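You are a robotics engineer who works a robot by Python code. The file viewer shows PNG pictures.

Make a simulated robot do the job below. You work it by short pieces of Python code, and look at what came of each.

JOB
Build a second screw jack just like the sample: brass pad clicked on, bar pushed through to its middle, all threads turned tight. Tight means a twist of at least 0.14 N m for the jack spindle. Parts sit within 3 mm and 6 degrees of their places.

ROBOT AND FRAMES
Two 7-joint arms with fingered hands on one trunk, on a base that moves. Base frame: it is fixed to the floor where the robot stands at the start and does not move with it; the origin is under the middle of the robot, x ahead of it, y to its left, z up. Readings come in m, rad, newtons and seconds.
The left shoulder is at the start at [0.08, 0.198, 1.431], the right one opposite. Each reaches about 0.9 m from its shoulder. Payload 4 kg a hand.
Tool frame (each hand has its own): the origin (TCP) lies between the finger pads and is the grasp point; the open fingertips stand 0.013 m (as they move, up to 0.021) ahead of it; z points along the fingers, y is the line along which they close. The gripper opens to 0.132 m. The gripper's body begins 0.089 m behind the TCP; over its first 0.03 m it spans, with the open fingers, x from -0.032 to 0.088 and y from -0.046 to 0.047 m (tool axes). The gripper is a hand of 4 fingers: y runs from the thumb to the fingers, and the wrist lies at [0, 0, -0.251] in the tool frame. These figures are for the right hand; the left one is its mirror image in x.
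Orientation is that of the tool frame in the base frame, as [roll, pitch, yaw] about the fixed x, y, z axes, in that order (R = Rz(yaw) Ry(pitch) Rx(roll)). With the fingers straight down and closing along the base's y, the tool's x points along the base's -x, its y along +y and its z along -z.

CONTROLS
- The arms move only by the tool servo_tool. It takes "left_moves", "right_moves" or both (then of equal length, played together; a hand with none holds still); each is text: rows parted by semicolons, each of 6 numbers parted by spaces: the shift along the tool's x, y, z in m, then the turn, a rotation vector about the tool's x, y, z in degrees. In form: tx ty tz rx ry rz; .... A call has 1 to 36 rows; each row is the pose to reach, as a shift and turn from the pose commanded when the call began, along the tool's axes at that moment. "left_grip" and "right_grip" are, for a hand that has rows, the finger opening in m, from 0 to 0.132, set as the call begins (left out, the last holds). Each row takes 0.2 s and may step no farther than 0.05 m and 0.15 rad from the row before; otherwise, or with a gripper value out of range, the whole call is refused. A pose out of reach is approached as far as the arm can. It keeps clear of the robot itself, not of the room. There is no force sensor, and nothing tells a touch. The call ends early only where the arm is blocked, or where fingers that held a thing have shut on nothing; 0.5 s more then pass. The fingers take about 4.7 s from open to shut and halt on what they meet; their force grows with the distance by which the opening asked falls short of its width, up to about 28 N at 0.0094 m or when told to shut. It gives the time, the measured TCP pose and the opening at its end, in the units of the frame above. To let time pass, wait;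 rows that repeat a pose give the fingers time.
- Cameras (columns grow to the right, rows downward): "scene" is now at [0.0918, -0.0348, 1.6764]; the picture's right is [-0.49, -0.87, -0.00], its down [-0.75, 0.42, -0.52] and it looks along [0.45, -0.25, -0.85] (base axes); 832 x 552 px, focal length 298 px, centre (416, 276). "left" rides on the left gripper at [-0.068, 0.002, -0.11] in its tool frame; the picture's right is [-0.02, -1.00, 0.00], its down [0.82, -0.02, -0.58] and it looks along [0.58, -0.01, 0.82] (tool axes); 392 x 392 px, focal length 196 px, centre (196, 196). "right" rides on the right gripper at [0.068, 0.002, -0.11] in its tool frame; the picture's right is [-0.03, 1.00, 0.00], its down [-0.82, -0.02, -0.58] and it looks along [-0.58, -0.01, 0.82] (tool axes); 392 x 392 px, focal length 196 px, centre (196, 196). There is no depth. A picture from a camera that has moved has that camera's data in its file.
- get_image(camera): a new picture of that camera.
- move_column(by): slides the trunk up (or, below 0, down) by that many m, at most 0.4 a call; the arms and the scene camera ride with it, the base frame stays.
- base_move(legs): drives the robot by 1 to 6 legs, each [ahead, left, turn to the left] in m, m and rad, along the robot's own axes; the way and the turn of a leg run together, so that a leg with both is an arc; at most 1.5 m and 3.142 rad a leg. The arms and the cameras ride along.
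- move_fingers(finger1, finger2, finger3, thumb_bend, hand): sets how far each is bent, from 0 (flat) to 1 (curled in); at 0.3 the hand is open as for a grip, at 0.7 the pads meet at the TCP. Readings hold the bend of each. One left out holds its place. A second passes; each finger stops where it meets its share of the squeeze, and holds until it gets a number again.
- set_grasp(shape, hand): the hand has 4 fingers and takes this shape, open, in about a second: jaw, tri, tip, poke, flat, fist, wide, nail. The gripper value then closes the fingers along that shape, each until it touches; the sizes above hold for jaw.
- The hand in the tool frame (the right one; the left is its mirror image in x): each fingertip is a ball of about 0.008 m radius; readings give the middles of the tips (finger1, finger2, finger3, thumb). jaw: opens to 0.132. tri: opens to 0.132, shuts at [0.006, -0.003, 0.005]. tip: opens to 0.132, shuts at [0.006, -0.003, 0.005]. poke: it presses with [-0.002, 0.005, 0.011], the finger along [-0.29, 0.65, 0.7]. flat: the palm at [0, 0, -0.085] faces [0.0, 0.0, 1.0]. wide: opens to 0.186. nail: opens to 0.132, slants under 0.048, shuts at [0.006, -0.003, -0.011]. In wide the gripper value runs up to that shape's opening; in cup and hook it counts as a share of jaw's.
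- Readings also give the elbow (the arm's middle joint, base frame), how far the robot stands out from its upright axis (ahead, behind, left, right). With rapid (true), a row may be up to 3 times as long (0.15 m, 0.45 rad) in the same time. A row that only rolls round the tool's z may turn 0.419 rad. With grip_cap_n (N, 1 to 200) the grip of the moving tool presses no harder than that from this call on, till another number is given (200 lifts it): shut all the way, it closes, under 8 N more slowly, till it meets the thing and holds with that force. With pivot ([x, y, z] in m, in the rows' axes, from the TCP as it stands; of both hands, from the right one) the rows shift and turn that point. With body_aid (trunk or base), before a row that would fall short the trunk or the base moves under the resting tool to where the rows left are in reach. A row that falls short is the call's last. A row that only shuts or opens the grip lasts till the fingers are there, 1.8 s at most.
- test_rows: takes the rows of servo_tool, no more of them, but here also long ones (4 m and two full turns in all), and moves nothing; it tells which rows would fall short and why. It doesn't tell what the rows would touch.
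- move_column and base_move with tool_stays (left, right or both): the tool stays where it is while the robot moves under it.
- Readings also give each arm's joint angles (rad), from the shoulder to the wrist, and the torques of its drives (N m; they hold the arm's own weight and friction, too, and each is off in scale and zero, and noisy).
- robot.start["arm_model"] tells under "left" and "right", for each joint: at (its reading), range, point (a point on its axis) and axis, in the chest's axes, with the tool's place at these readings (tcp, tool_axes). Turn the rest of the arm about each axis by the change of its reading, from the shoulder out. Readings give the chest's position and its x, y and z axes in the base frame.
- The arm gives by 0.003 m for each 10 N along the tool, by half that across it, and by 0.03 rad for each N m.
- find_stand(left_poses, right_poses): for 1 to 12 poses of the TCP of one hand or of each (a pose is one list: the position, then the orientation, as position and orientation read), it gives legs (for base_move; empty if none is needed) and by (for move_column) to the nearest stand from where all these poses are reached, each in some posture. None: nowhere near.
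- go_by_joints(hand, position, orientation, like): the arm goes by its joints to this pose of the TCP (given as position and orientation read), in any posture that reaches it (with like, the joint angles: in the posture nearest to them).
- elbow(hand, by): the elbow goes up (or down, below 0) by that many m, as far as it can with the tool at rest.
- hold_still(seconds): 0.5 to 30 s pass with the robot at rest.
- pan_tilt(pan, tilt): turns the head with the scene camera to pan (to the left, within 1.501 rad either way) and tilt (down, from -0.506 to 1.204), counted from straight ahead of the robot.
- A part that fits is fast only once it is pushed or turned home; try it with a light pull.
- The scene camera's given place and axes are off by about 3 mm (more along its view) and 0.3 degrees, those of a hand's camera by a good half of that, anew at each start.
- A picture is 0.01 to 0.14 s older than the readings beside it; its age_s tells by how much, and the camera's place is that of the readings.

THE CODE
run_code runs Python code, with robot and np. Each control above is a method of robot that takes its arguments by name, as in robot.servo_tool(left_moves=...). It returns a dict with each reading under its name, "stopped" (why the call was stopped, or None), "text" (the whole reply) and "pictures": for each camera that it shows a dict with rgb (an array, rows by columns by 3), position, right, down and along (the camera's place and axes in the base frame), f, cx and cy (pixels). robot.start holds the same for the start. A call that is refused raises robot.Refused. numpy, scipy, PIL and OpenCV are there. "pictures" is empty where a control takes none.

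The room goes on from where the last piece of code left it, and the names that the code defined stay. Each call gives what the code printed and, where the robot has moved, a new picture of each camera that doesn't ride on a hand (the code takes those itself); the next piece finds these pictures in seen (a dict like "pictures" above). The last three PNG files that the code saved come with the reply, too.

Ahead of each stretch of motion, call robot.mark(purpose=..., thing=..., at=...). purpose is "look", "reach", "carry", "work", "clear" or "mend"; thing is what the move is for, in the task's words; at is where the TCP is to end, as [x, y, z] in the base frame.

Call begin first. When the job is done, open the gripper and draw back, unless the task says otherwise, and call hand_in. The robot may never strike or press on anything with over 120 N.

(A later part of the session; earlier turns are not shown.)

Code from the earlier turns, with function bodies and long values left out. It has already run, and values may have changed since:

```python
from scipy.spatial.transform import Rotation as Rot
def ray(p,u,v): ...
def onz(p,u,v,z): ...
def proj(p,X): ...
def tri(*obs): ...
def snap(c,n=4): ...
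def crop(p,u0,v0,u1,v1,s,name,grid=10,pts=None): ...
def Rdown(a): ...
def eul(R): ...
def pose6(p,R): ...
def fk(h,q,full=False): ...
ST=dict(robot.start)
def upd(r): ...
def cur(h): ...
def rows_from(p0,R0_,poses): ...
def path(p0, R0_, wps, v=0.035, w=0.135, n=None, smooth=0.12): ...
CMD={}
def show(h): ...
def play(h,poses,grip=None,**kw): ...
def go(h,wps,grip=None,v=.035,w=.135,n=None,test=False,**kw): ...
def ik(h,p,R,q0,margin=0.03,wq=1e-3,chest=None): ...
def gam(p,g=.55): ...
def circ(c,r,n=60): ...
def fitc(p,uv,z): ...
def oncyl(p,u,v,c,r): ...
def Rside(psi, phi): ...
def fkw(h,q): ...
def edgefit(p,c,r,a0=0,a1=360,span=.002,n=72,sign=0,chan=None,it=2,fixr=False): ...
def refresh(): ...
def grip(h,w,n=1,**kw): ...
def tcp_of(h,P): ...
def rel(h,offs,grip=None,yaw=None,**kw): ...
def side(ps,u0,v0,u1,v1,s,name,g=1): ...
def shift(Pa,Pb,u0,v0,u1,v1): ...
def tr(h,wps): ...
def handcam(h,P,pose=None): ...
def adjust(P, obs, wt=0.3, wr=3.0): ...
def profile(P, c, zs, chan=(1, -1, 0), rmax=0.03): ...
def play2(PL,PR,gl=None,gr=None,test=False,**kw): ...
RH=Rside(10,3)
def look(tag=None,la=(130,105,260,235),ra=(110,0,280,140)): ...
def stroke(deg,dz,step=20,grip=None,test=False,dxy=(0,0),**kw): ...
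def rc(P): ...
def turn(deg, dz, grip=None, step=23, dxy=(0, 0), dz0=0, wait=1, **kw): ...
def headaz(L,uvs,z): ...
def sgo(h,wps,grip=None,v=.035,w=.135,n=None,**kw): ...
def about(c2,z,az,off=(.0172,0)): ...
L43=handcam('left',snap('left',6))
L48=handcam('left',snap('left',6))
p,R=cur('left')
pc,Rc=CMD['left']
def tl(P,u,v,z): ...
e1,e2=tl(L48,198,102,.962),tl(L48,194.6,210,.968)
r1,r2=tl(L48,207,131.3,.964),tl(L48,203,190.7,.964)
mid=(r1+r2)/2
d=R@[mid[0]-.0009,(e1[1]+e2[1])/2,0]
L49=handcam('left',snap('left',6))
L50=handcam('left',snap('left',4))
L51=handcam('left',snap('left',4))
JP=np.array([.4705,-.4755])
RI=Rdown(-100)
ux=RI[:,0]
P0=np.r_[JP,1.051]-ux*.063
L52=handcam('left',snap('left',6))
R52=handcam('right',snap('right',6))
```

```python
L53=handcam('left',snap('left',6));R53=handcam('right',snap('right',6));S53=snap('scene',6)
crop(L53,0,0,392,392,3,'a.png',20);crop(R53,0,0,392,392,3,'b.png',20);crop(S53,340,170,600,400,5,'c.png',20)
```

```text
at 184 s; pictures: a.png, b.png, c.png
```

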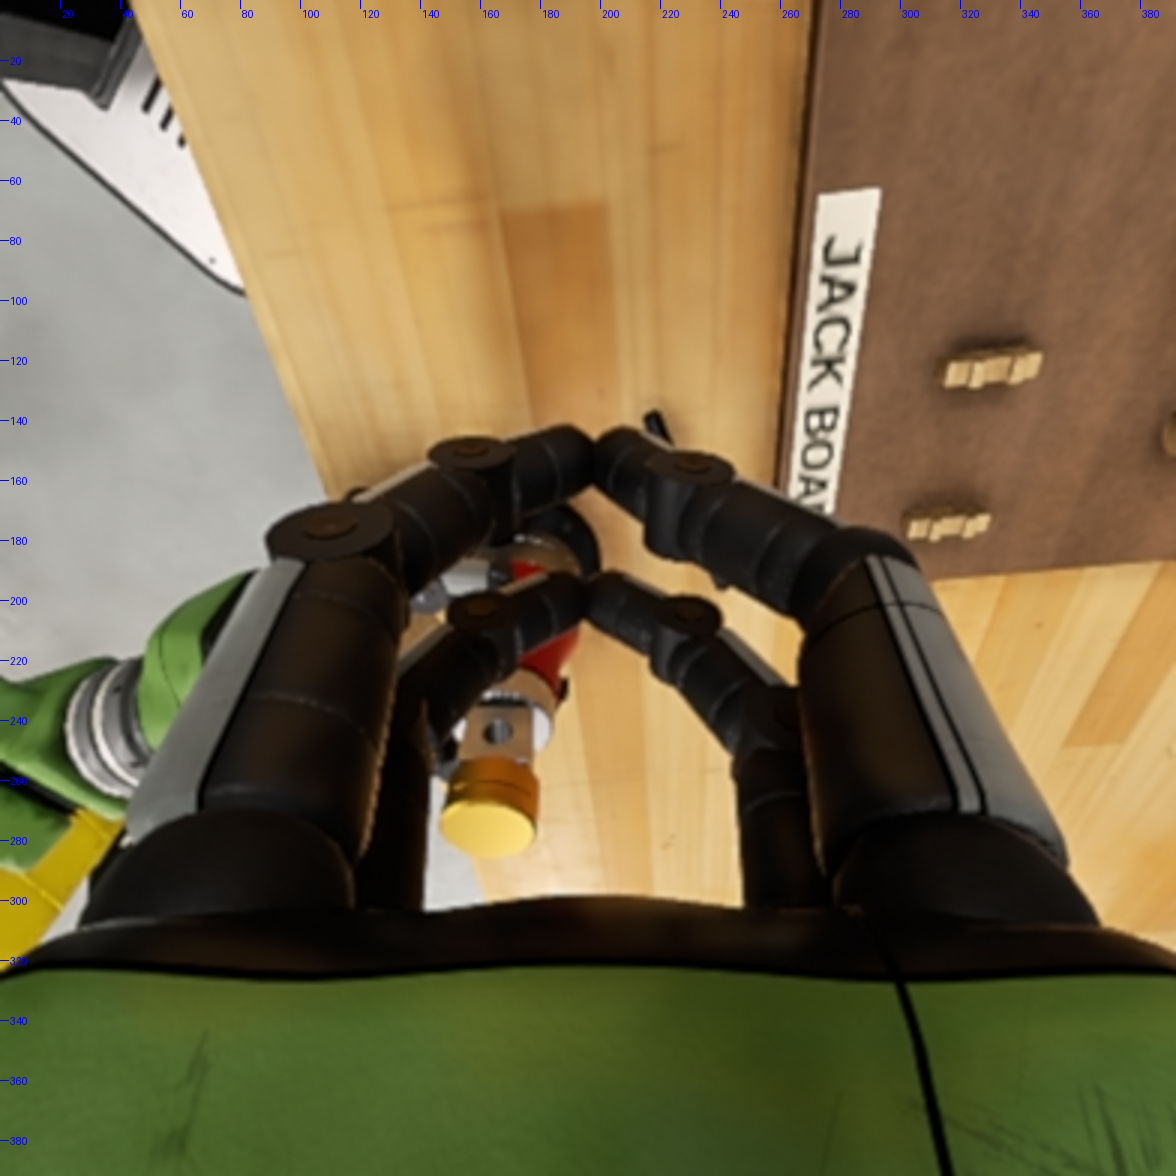

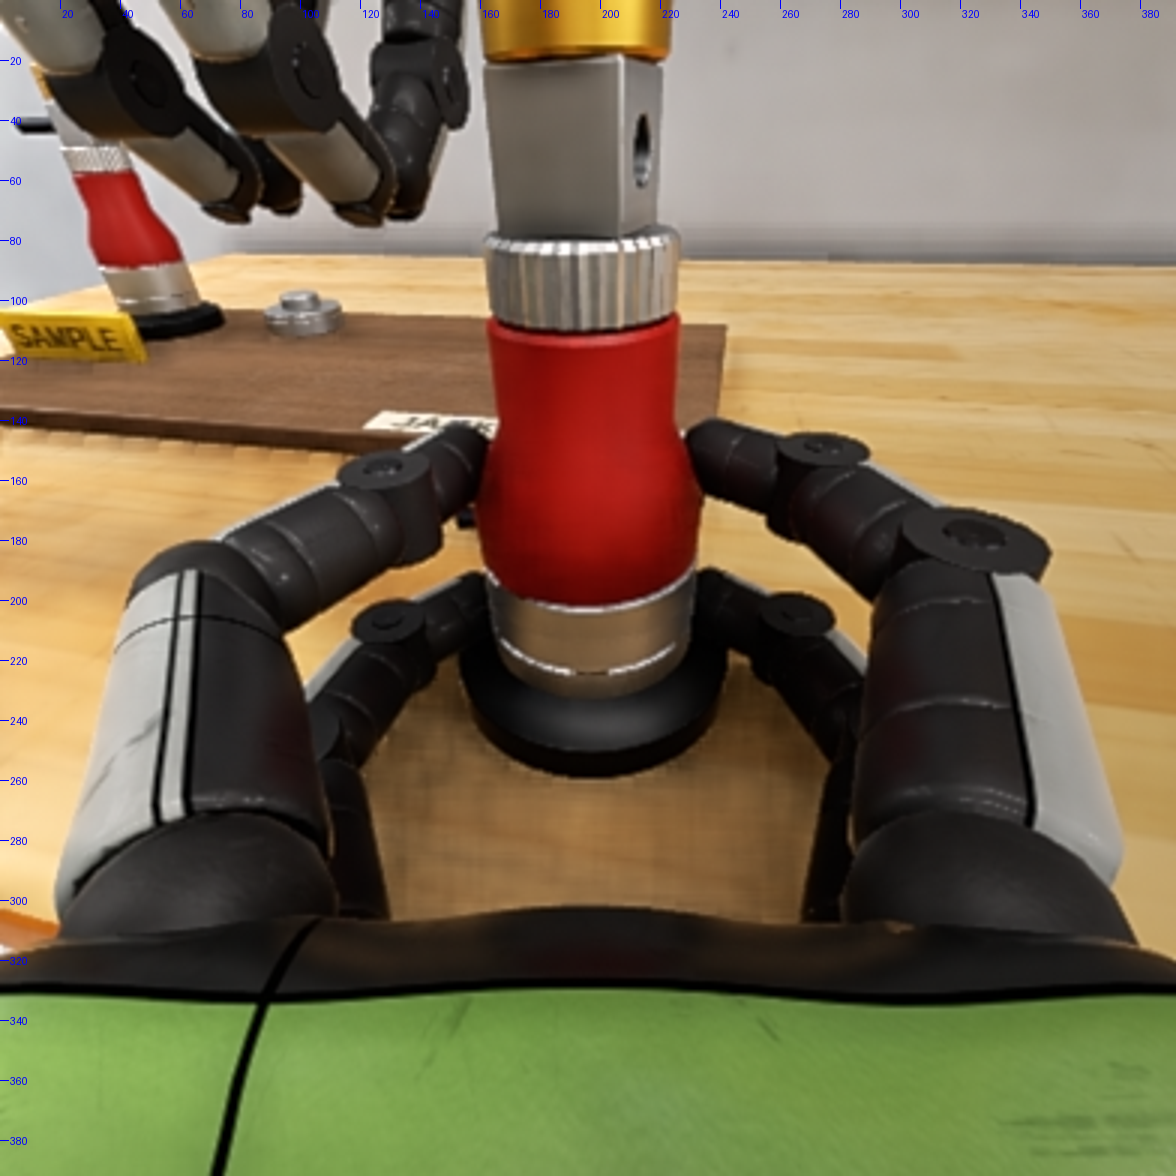

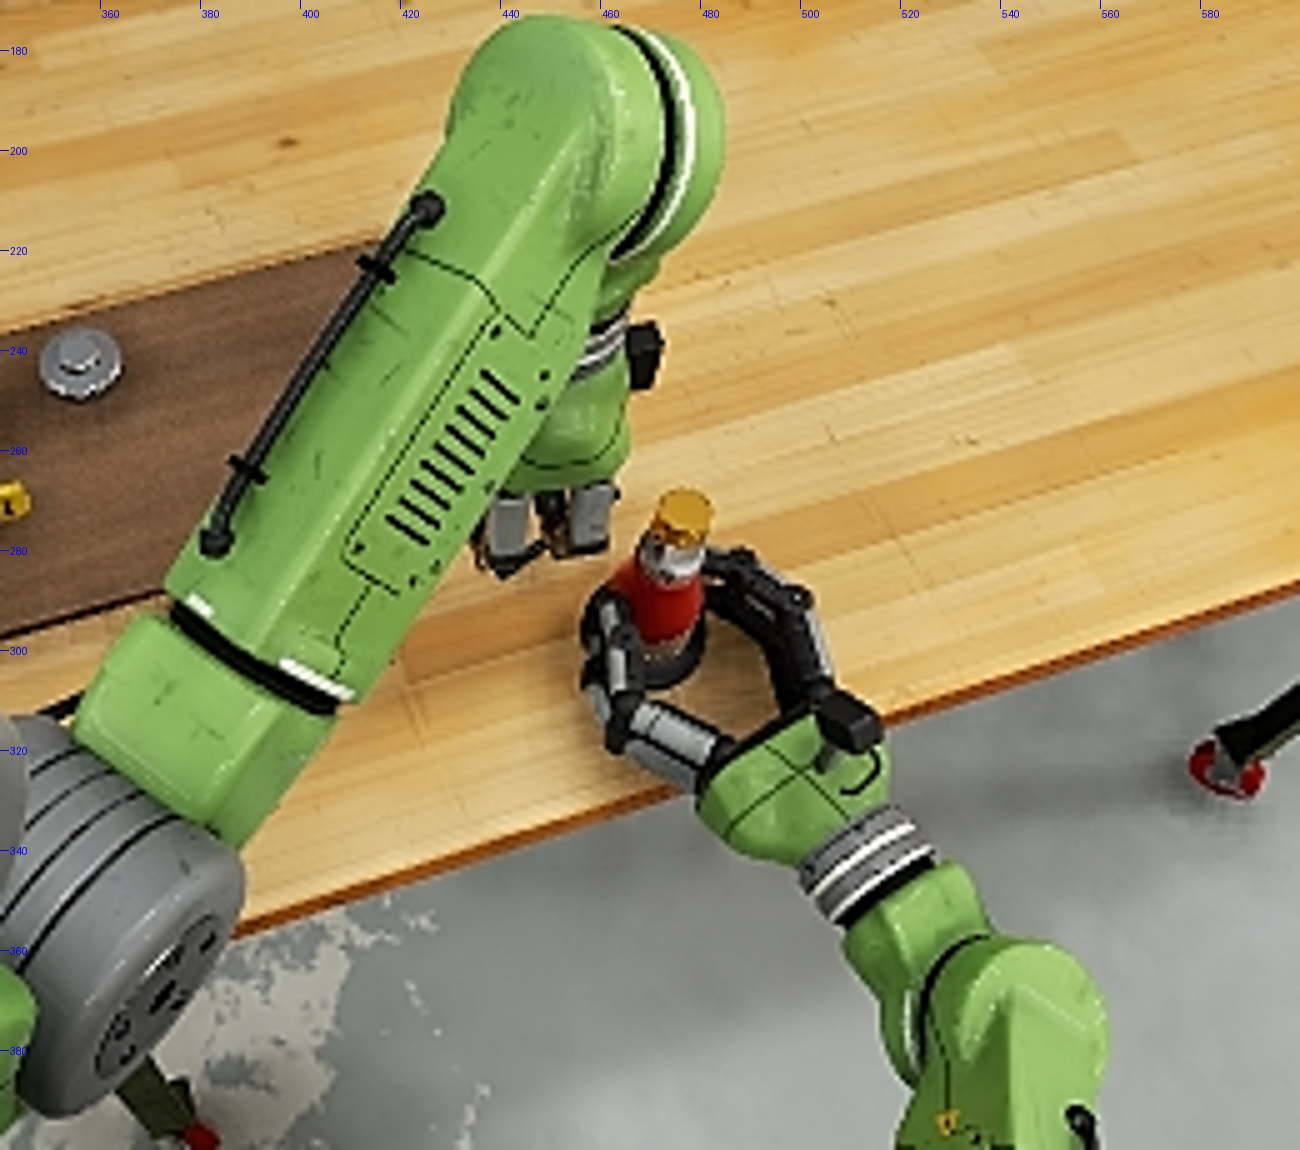

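```python
crop(gam(L53,.7),195,125,275,210,12,'a.png',5)
A=onz(L53,217.3,137.3,.941);Bq=onz(L53,241.3,195.5,.941);print(A,Bq,np.linalg.norm(A-Bq),np.degrees(np.arctan2(*(Bq-A)[1::-1])),onz(rc(R53),152,173,.941))
print('board edge',onz(L53,268,10,.937),onz(L53,259,160,.937))
print('hole',tri((L53,166.1,243.8),(L43,188.5,128.3)),onz(L53,166.1,243.8,1.046))
# knuckle width with the fingers shut
p,R=L53['tcp']
for u,v in[(110,176),(156,151),(229,155)]:
    o,d=ray(L53,u,v);o=R.T@(o-p);d=R.T@d;print(o+d*(-.029-o[0])/d[0])
print(ST['text'][-900:])
```

```text
[ 0.5308 -0.4166  0.941 ] [ 0.5576 -0.502   0.941 ] 0.08959578060841528 -72.58289458346903 [ 0.5332 -0.4144  0.941 ]
board edge [ 0.5813 -0.3157  0.937 ] [ 0.5804 -0.4536  0.937 ]
hole (array([ 0.4725, -0.4657,  1.0478]), [np.float64(0.0007646753487718238), np.float64(0.000764675348771761)]) [ 0.4726 -0.4677  1.046 ]
[-0.029   0.035  -0.0424]
[-0.029   0.0212 -0.0165]
[-0.029  -0.0152 -0.0195]
, -0.4762, 0.9797]
right_orientation: [3.056, -1.525, 0.267]
right_width: 0.0417
right_shape: jaw
right_bend: [0.6, 0.59, 0.58, 0.57]
right_fingertips: [[0.0181, 0.0262, 0.0036], [-0.0184, 0.0277, 0.0037], [-0.0182, -0.0285, 0.0046], [0.0191, -0.0275, 0.0039]]
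right_joint angles: [-0.297, -0.377, 0.623, 1.009, 2.059, -1.014, -0.112]
right_joint torques: [0.71, 6.58, 7.21, 5.61, 0.34, 0.34, 0.01]
right_elbow: [0.0018, -0.3521, 1.1227]
left joints allow a turn about the tool's z of: [2.793, -3.491]
trunk travel left (down, up): [-0.84, 0.0]
robot x, y, heading: [0.1059, -0.1644, -0.958]
stands out: [0.511, 0.275, 0.275, 0.282]
chest position: [0.1071, -0.1634, 1.4303]
chest axes: [[0.5762, -0.8173, -0.0006], [0.8173, 0.5762, -0.0001], [0.0004, -0.0004, 1.0]]
head pan, tilt: [0.599, 1.051]
stopped in row 8 (left hand): the held thing left the tool; the commanded pose is now the measured one
at 184 s; pictures: a.png
```

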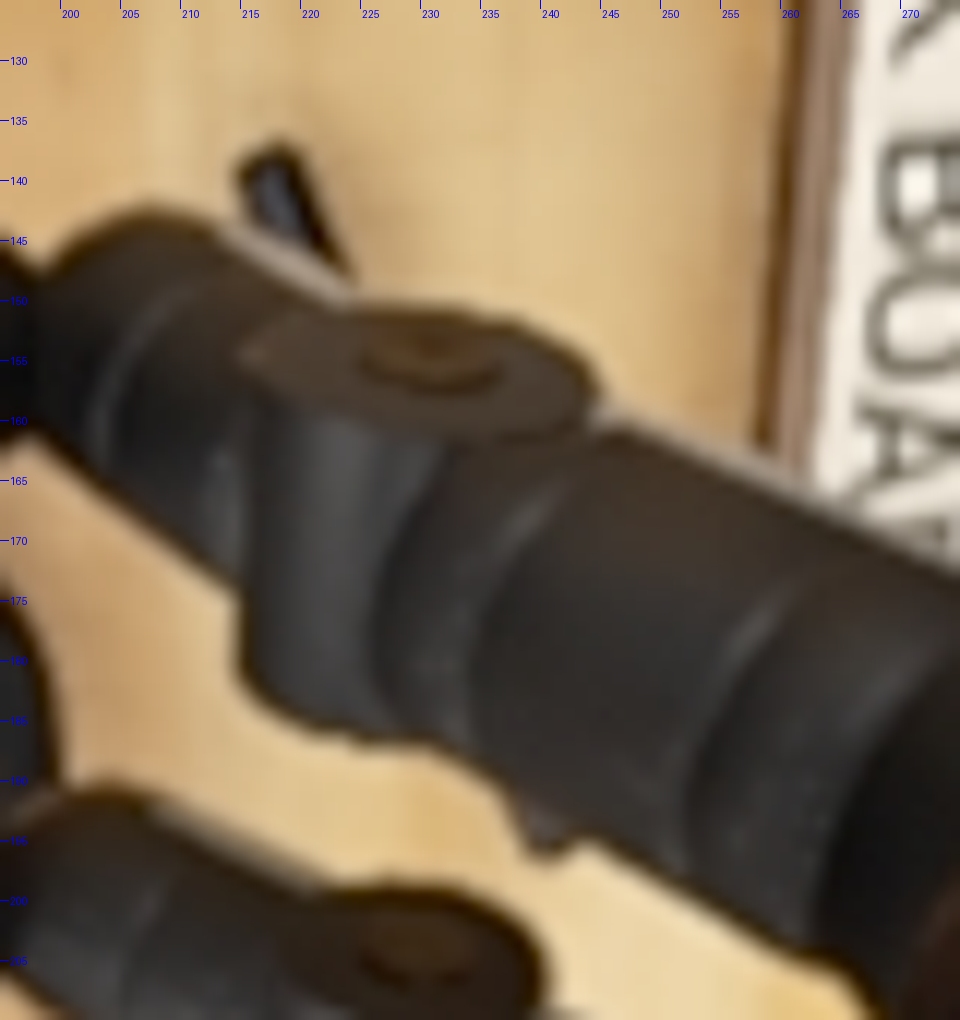

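```python
BC=(A+Bq)[:2]/2;RB=Rdown(-73);BG=BC-RB[:2,0]*.015
robot.mark(purpose='mend',thing='pick up the dropped bar, sliding the jack aside to make room',at=[*BG,.941])
r=upd(robot.set_grasp(shape='nail',hand='left'));show('left');CMD['left']=cur('left')
DJ=np.array([-.015,-.040,0]);pr,Rr=CMD['right']
n=17
PR=path(pr,Rr,[(pr+DJ,Rr)],n=9);PR=PR+[PR[-1]]*(n-9)
pl,Rl=CMD['left']
PL=path(pl,Rl,[([.528,-.418,1.05],Rdown(-86)),([*(BG+[-.001,.004]),1.03],Rdown(-75)),([*BG,.985],RB)],v=.008,w=.04,n=n)
play2(PL,PR,test=True)
```

```text
left t 185.4 p [ 0.5078 -0.4071  1.0514] az -99.1 z [ 0.0039  0.0014 -1.    ] w 0.1249 
  q [-0.03, -0.583, 1.436, 1.152, 2.014, 2.672, -0.3] tau [-0.05, 6.96, 12.19, 6.35, 0.01, 0.0, -0.08] 
  bend [0.31, 0.32, 0.31, 0.32] tips [[-0.0178, 0.0721, 0.0065], [0.0182, 0.07, 0.0069], [0.0181, -0.0737, 0.0061], [-0.0187, -0.0726, 0.0069]] elbow [0.3464, -0.1614, 1.2088] stopped None
every row is in reach
left fingertips at the last pose, as now bent (base frame): [[0.464, -0.449, 0.978], [0.476, -0.483, 0.978], [0.616, -0.44, 0.978], [0.604, -0.406, 0.978]]
right fingertips at the last pose, as now bent (base frame): [[0.464, -0.542, 1.0], [0.463, -0.544, 0.964], [0.452, -0.488, 0.963], [0.454, -0.49, 1.0]]
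at 185 s; pictures: scene
```

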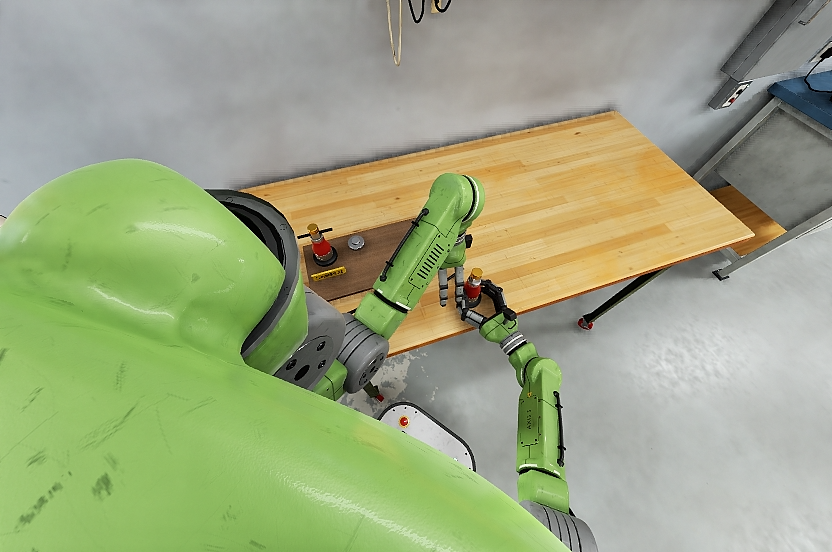

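```python
play2(PL,PR,gl=.019)
L54=handcam('left',snap('left',6));R54=handcam('right',snap('right',6))
crop(L54,0,0,392,392,3,'a.png',20,pts=np.array([[*(BC+RB[:2,0]*s),.941] for s in np.linspace(-.045,.045,11)]));crop(R54,0,0,392,392,3,'b.png',20)
```

```text
left t 189.3 p [ 0.54   -0.4451  0.9837] az -73.5 z [-0.0013 -0.0046 -1.    ] w 0.019 
  q [-0.012, -0.257, 1.019, 1.131, 2.218, 2.423, 0.333] tau [-0.34, 9.6, 12.14, 6.77, 0.01, 0.04, -0.04] 
  bend [0.7, 0.7, 0.7, 0.54] tips [[-0.0188, 0.0167, -0.0115], [0.0182, 0.0167, -0.0116], [0.0184, -0.0169, -0.0114], [-0.0175, -0.0173, -0.0111]] elbow [0.3671, -0.1993, 1.1747] stopped None
  err mm [ 0.1682 -0.1447 -1.3   ] deg [-0.2623  0.0761 -0.4535]
right t 189.3 p [ 0.4554 -0.5159  0.9793] az 15.3 z [ 0.9819  0.1841 -0.0456] w 0.0417 
  q [-0.169, -0.316, 0.604, 0.958, 2.053, -1.162, -0.047] tau [2.31, 8.1, 6.97, 5.25, 0.46, 1.09, -0.06] 
  bend [0.6, 0.59, 0.58, 0.57] tips [[0.0184, 0.0251, 0.0047], [-0.0184, 0.0277, 0.0037], [-0.0182, -0.0285, 0.0046], [0.0191, -0.0275, 0.0039]] elbow [0.0118, -0.3648, 1.1214] stopped None
  err mm [ 1.8173 -0.8329 -0.9617] deg [-0.1414 -0.4168  0.6287]
at 189 s; pictures: scene, a.png, b.png
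```

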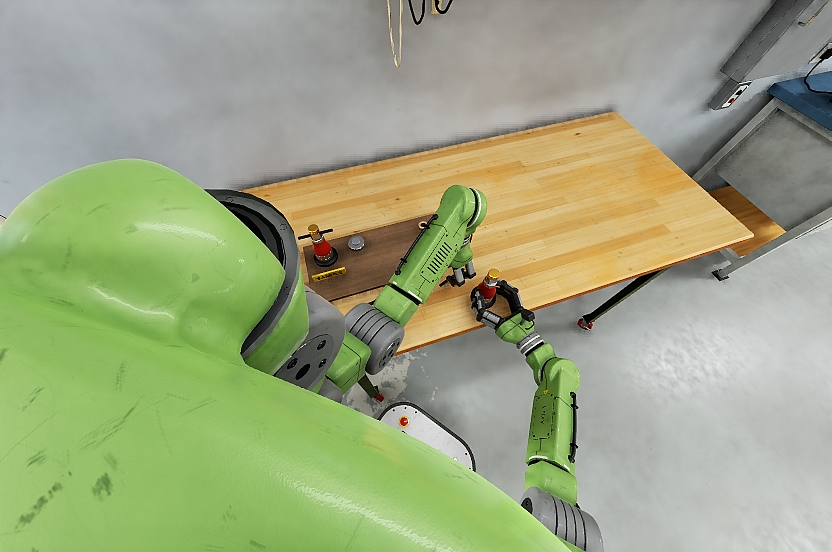

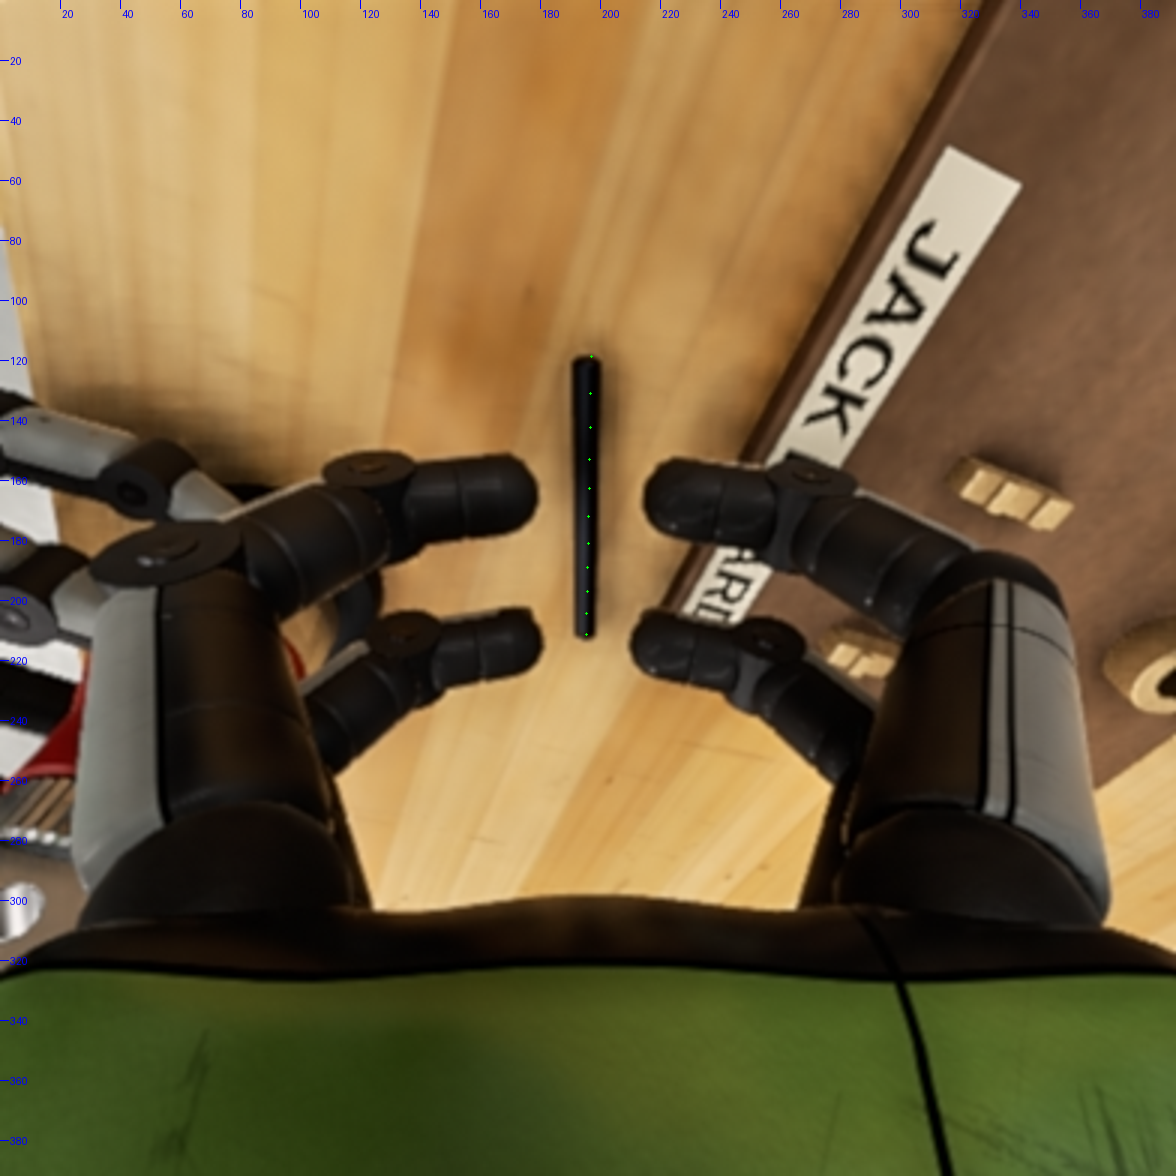

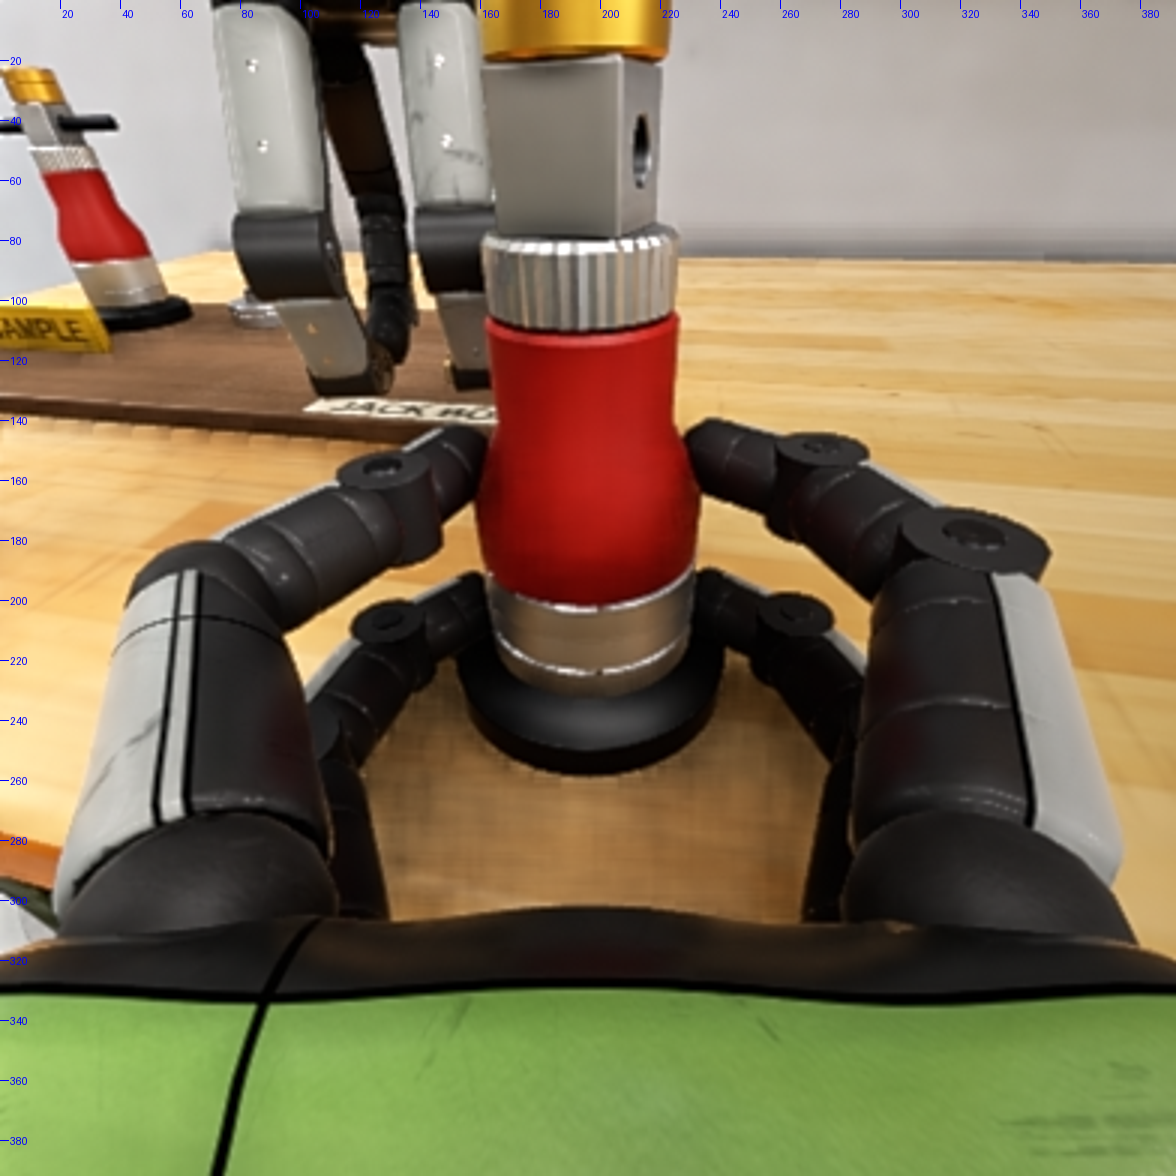

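```python
p,R=L54['tcp']
for u,v in[(123,156),(267,158),(56,184)]:
    o,d=ray(L54,u,v);o=R.T@(o-p);d=R.T@d;print([o+d*(x-o[0])/d[0] for x in(-.0275,-.029)])
RP=(np.r_[JP+[-.0133,-.04],.976]-RH[:,2]*.0040,Rot.from_euler('xyz',ST['right_orientation']).as_matrix())
P=rc(R54)
for u,v in[(115,131.5),(128,131)]:
    o,d=ray(P,u,v);o=R.T@(o-p);d=R.T@d;print([o+d*(y-o[1])/d[1] for y in(.012,.025,.037)])
e1,e2=tl(L54,195.4,118.3,.939),tl(L54,195,213,.944);print(e1,e2)
print('board',[tl(L54,u,v,.937) for u,v in[(247,145),(222,200)]])
crop(gam(R54,.6),85,90,170,150,12,'a.png',5)
```

```text
[array([-0.0275,  0.037 , -0.02  ]), array([-0.029 ,  0.0357, -0.0233])]
[array([-0.0275, -0.0346, -0.0187]), array([-0.029 , -0.0333, -0.0221])]
[array([-0.0275,  0.0542, -0.0467]), array([-0.029 ,  0.0523, -0.0491])]
[array([-0.0266,  0.012 , -0.    ]), array([-0.0226,  0.025 , -0.0043]), array([-0.0189,  0.037 , -0.0082])]
[array([-0.0142,  0.012 ,  0.0003]), array([-0.011,  0.025, -0.004]), array([-0.0081,  0.037 , -0.0079])]
[-0.0303  0.0015  0.0446] [0.0591 0.     0.0399]
board [array([-0.0097, -0.0416,  0.0466]), array([ 0.0474, -0.0266,  0.0468])]
at 189 s; pictures: a.png
```

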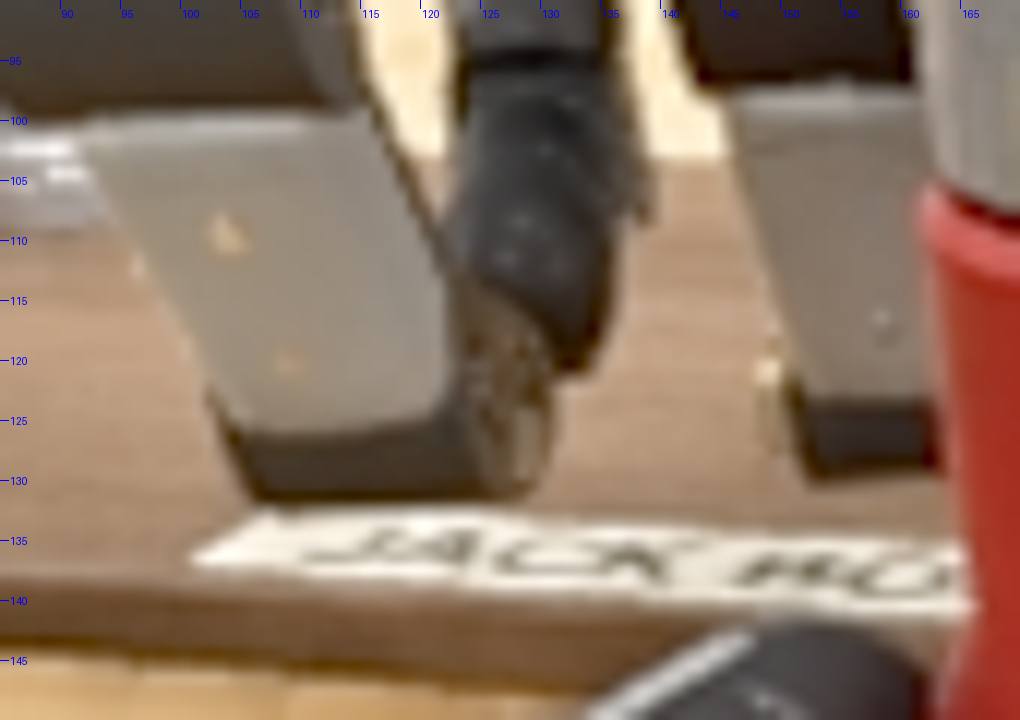

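```python
pc,Rc=CMD['left']
def at(x,y,z): q=pc+Rc@[x,y,0];return (np.r_[q[:2],z],Rc)
ps=[at(-.003,.001,.978),at(-.006,.002,.965),at(-.006,.002,.953),at(-.006,.003,.945),at(-.006,.004,.941),at(-.006,.0065,.9395),at(-.006,.009,.9375),at(-.006,.0105,.936),at(-.006,.0105,.935)]
print(robot.test_rows(left_moves=rows_from(pc,Rc,ps))['text'])
play('left',ps)
L55=handcam('left',snap('left',6));R55=handcam('right',snap('right',6))
crop(gam(L55,.75),20,100,320,270,4,'a.png',10);crop(gam(R55,.7),60,80,240,230,6,'b.png',10)
```

```text
every row is in reach
left fingertips at the last pose, as now bent (base frame): [[0.506, -0.43, 0.945], [0.517, -0.464, 0.945], [0.549, -0.454, 0.945], [0.539, -0.42, 0.945]]
left t 191.7 p [ 0.5274 -0.4419  0.936 ] az -73.1 z [ 0.0058 -0.0066 -1.    ] w 0.0187 
  q [-0.033, -0.253, 0.864, 1.19, 2.334, 2.25, 0.476] tau [0.21, 8.62, 9.47, 5.17, 0.16, 0.09, -0.17] 
  bend [0.7, 0.7, 0.71, 0.54] tips [[-0.018, 0.0182, -0.0109], [0.0182, 0.0167, -0.0116], [0.0178, -0.0166, -0.0111], [-0.0175, -0.0173, -0.0111]] elbow [0.3573, -0.1862, 1.1561] stopped None
  err mm [-0.6364  0.3873  1.    ] deg [-0.3783 -0.3307 -0.0513]
at 192 s; pictures: scene, a.png, b.png
```

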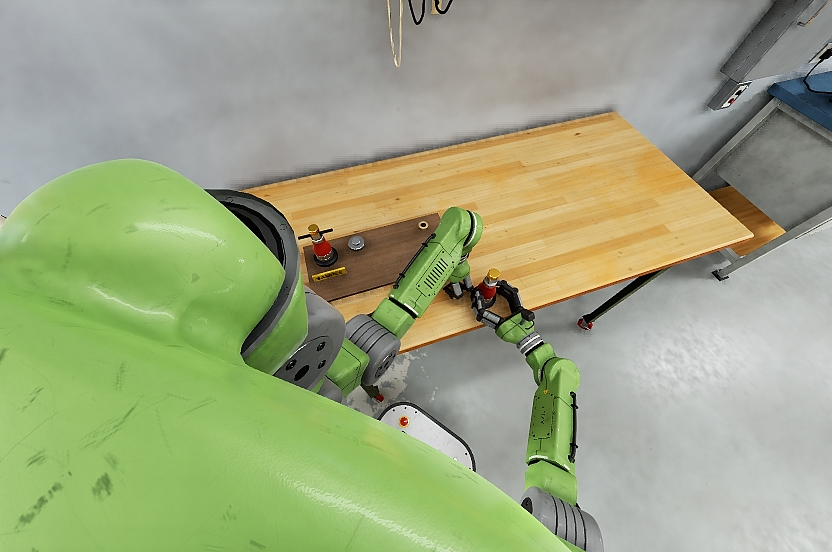

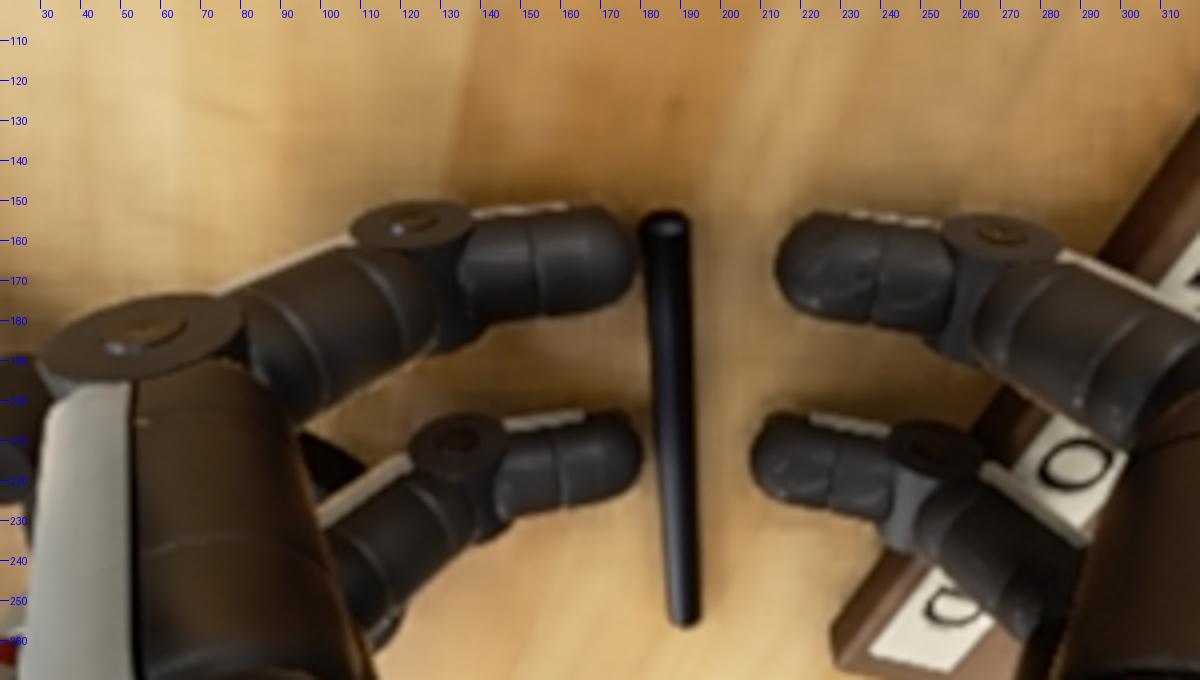

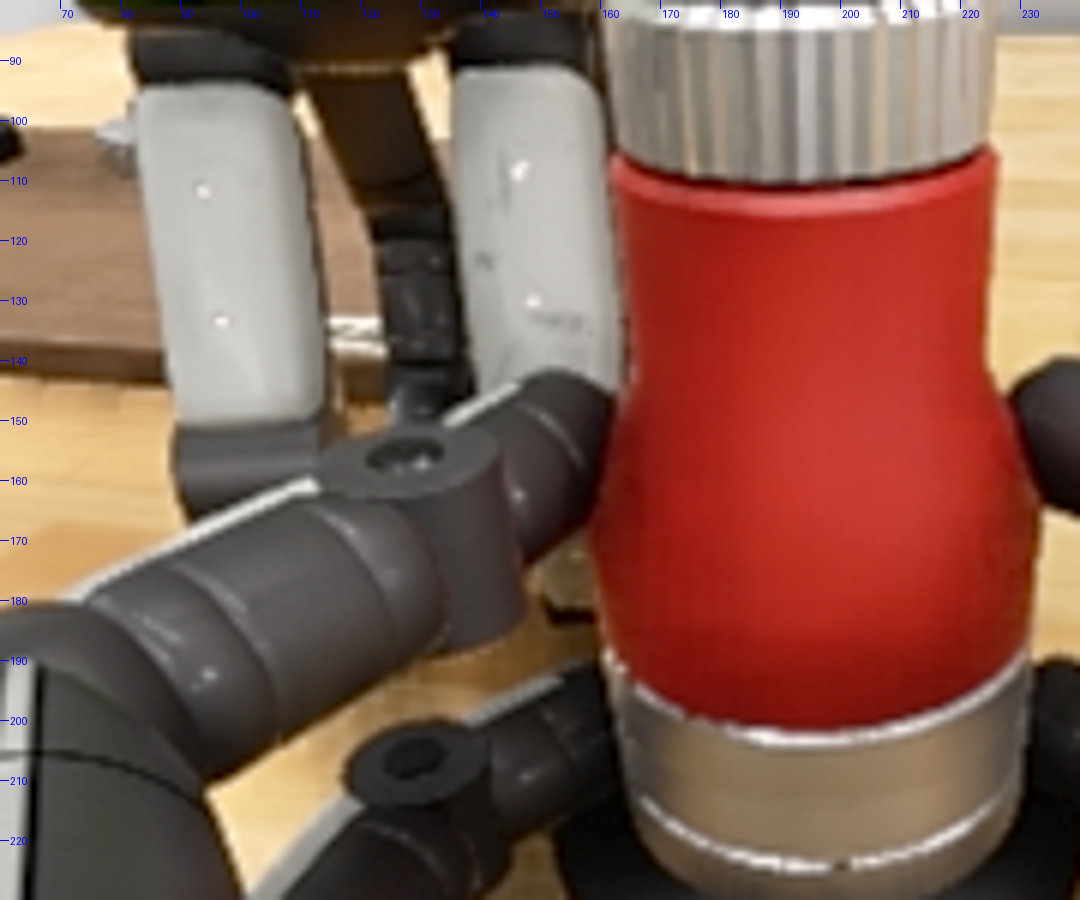

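```python
grip('left',0.0,grip_cap_n=5)
L56=handcam('left',snap('left',6))
crop(gam(L56,.75),120,130,280,270,7,'a.png',10)
```

```text
left t 193.4 p [ 0.5282 -0.442   0.9364] az -73.1 z [ 0.0011 -0.0091 -1.    ] w 0.005 
  q [-0.031, -0.251, 0.862, 1.19, 2.337, 2.25, 0.476] tau [0.05, 8.22, 10.22, 5.88, -0.09, -0.02, -0.09] 
  bend [0.74, 0.74, 0.74, 0.59] tips [[-0.0172, 0.0081, -0.0122], [0.0177, 0.0092, -0.0109], [0.018, -0.0092, -0.011], [-0.0183, -0.0099, -0.0112]] elbow [0.3573, -0.1862, 1.1561] stopped None
  err mm [0.1636 0.2873 1.4   ] deg [-0.5199 -0.063  -0.1098]
at 193 s; pictures: scene, a.png
```

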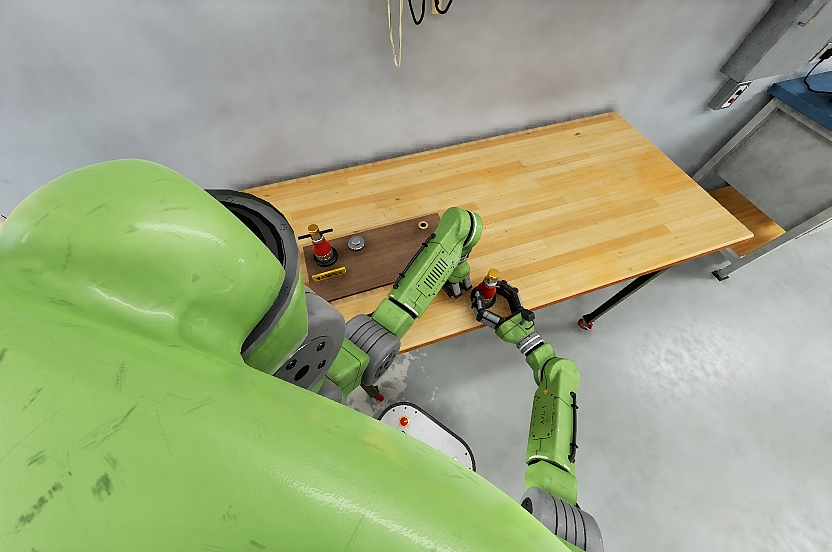

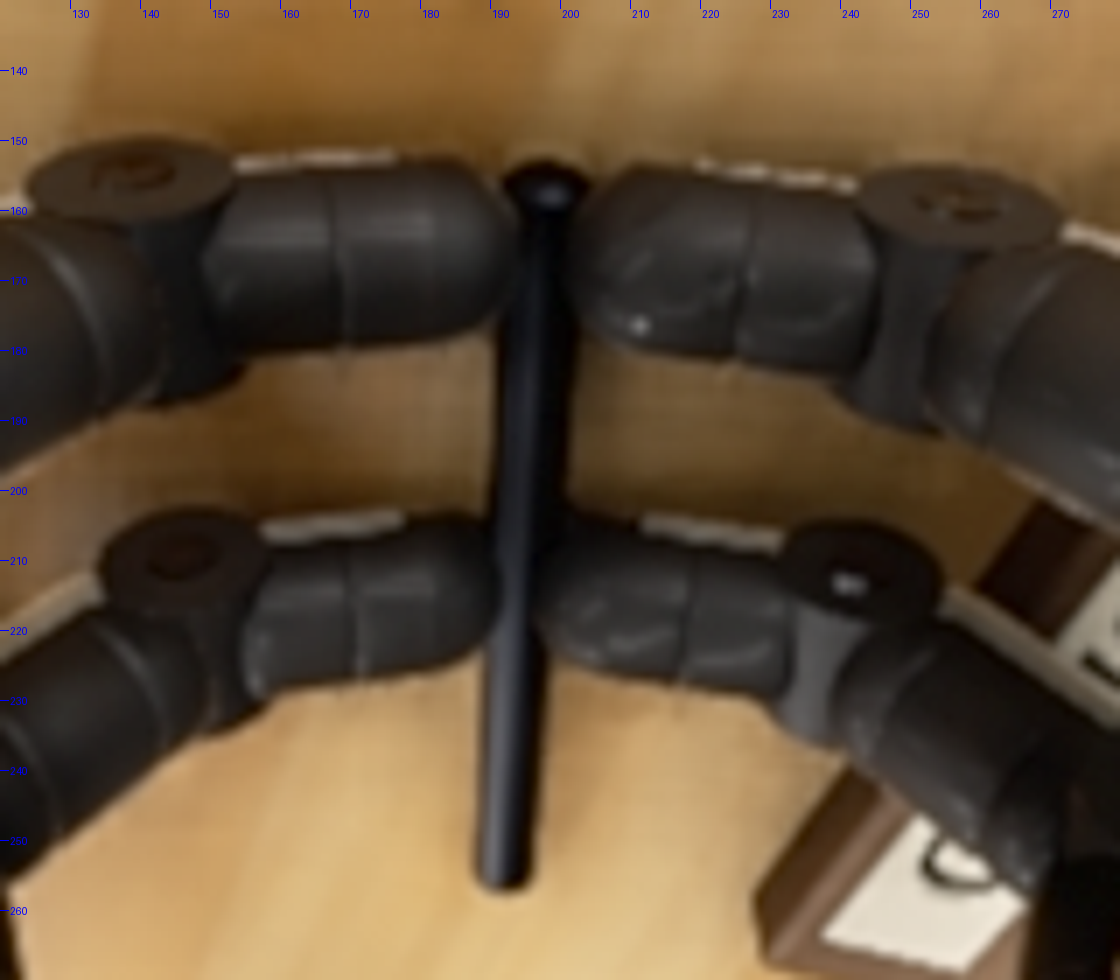

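```python
rel('left',[[0,0,z] for z in(.004,.011,.019,.027,.033)])
L57=handcam('left',snap('left',6));R57=handcam('right',snap('right',6))
side([L56,L57],150,140,250,270,7,'a.png',.75);crop(gam(R57,.7),60,80,240,230,6,'b.png',10)
```

```text
left t 194.9 p [ 0.5275 -0.4424  0.9675] az -73.1 z [ 0.0009 -0.005  -1.    ] w 0.0041 
  q [-0.037, -0.297, 1.0, 1.152, 2.269, 2.347, 0.415] tau [0.06, 10.18, 11.92, 6.3, -0.05, 0.11, -0.15] 
  bend [0.74, 0.74, 0.74, 0.59] tips [[-0.0172, 0.0081, -0.0122], [0.0177, 0.0092, -0.0109], [0.018, -0.0092, -0.011], [-0.0183, -0.0099, -0.0112]] elbow [0.3594, -0.1853, 1.1691] stopped None
  err mm [-0.5364 -0.1127 -0.5   ] deg [-0.2839 -0.051  -0.1095]
at 195 s; pictures: scene, a.png, b.png
```

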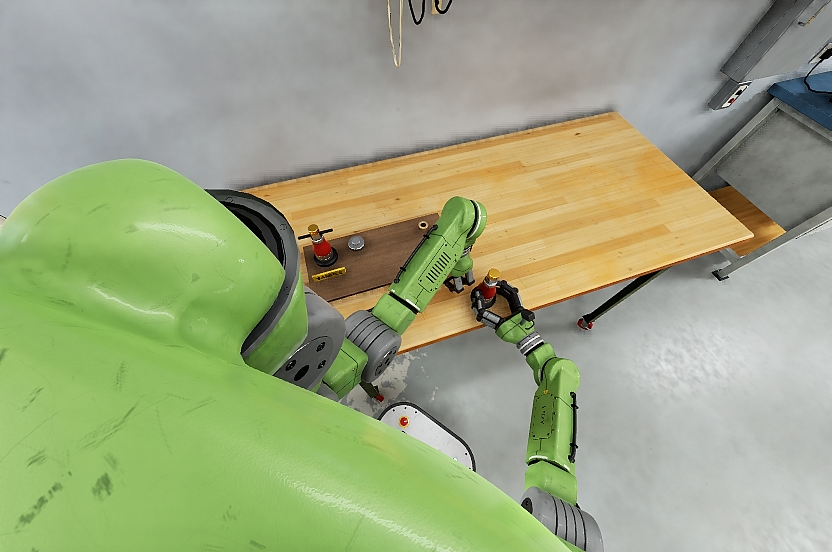

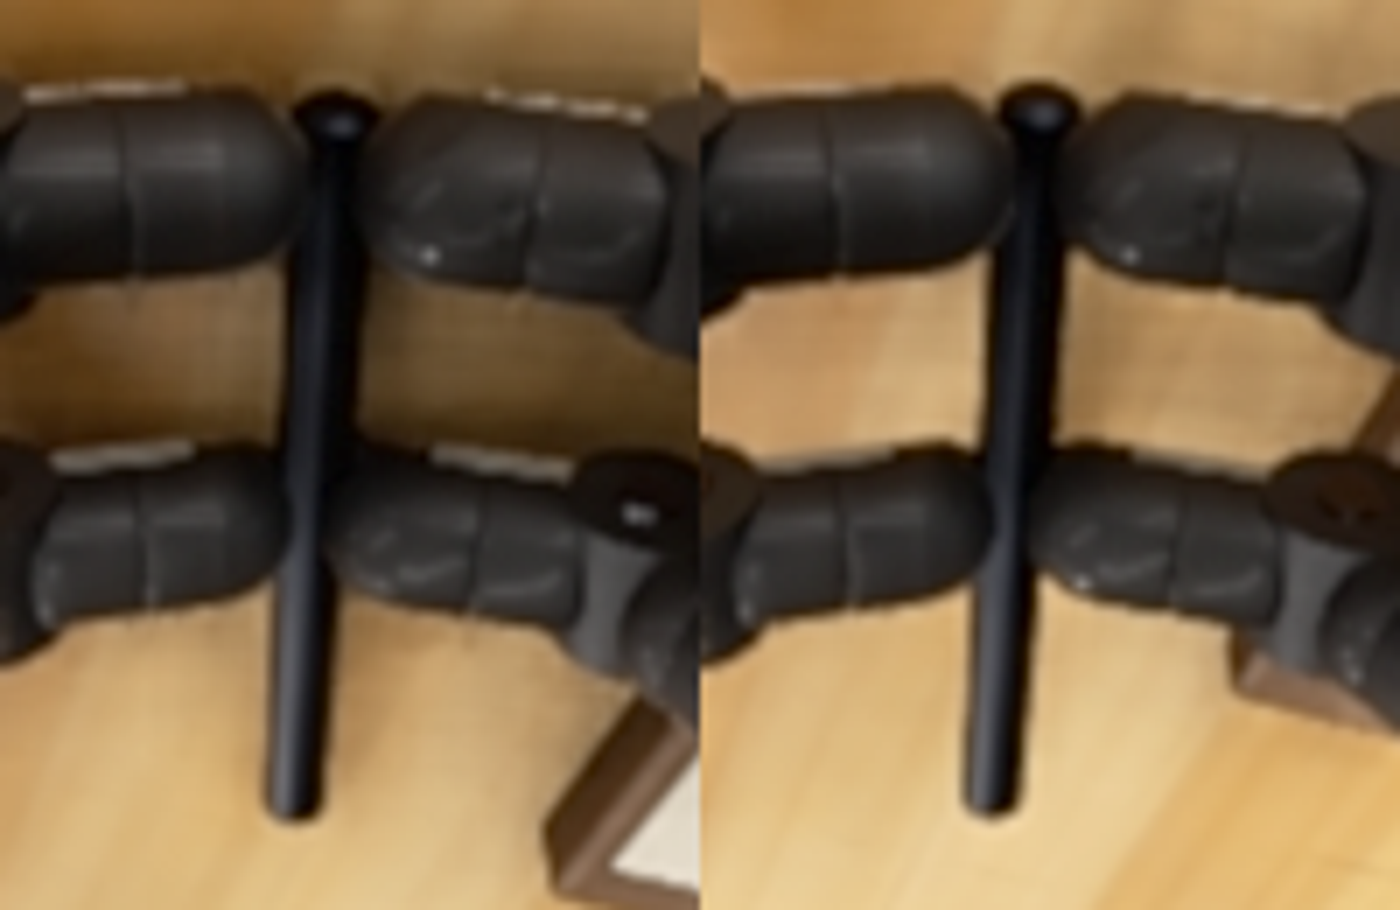

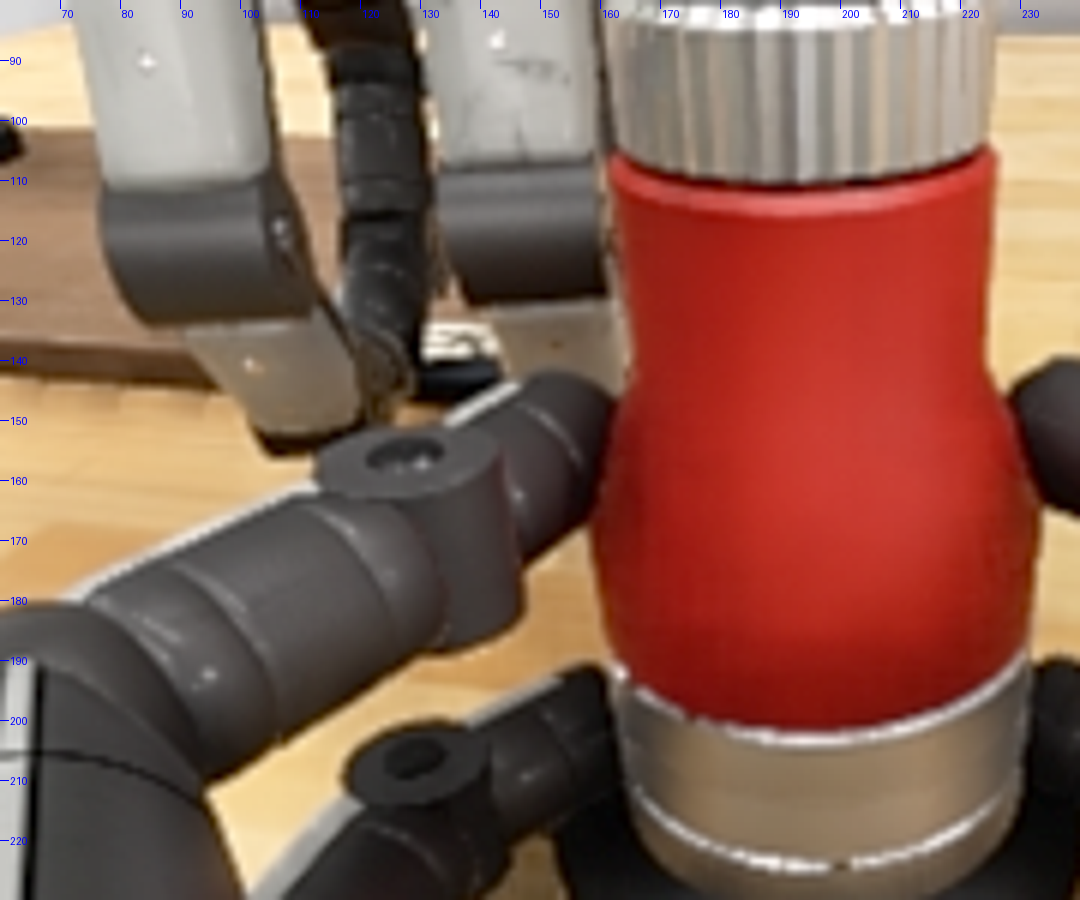

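```python
def tz(P,u,v,z):
    p,R=P['tcp'];o,d=ray(P,u,v);o=R.T@(o-p);d=R.T@d;return o+d*(z-o[2])/d[2]
b0,b1=tz(L57,198.4,154.5,-.004),tz(L57,191.8,253.6,-.004);print(b0,b1,np.degrees(np.arctan2(b1[1]-b0[1],b1[0]-b0[0])))
JP2=np.array([.4573,-.5157]);RI=Rdown(-98.3);ux=Rdown(-99.8)[:,0]
P0=np.r_[JP2,1.0465]-ux*.018-RI@[.066,b1[1],-.004];print(P0)
robot.mark(purpose='carry',thing='bar into the cross hole of the spindle',at=[float(x) for x in P0+ux*.04])
pc,Rc=CMD['left']
sgo('left',[(pc+[-.002,.004,.05],Rdown(-76)),([.505,-.424,1.042],Rdown(-86)),(P0-ux*.010+[.006,0,0],Rdown(-97)),(P0,RI)],v=.012,w=.06)
L58=handcam('left',snap('left',6));R58=handcam('right',snap('right',6))
crop(gam(L58,.75),150,215,240,305,11,'a.png',5)
crop(R58,0,0,260,130,5,'b.png',10)
```

```text
[-0.0222 -0.0005 -0.004 ] [ 0.0664  0.0024 -0.004 ] 1.8414563871035607
[ 0.4722 -0.433   1.0425]
left t 198.0 p [ 0.4735 -0.4323  1.043 ] az -98.1 z [ 0.    -0.004 -1.   ] w 0.0042 
  q [-0.15, -0.564, 1.412, 1.129, 2.079, 2.601, -0.099] tau [0.26, 7.32, 11.95, 6.9, 0.09, 0.0, -0.07] 
  bend [0.74, 0.74, 0.74, 0.59] tips [[-0.0172, 0.0081, -0.0122], [0.0177, 0.0092, -0.0109], [0.0173, -0.0081, -0.0104], [-0.0183, -0.0099, -0.0112]] elbow [0.3394, -0.1675, 1.2076] stopped None
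  err mm [1.255  0.6973 0.5   ] deg [-0.2317 -0.0009  0.2097]
at 198 s; pictures: scene, a.png, b.png
```

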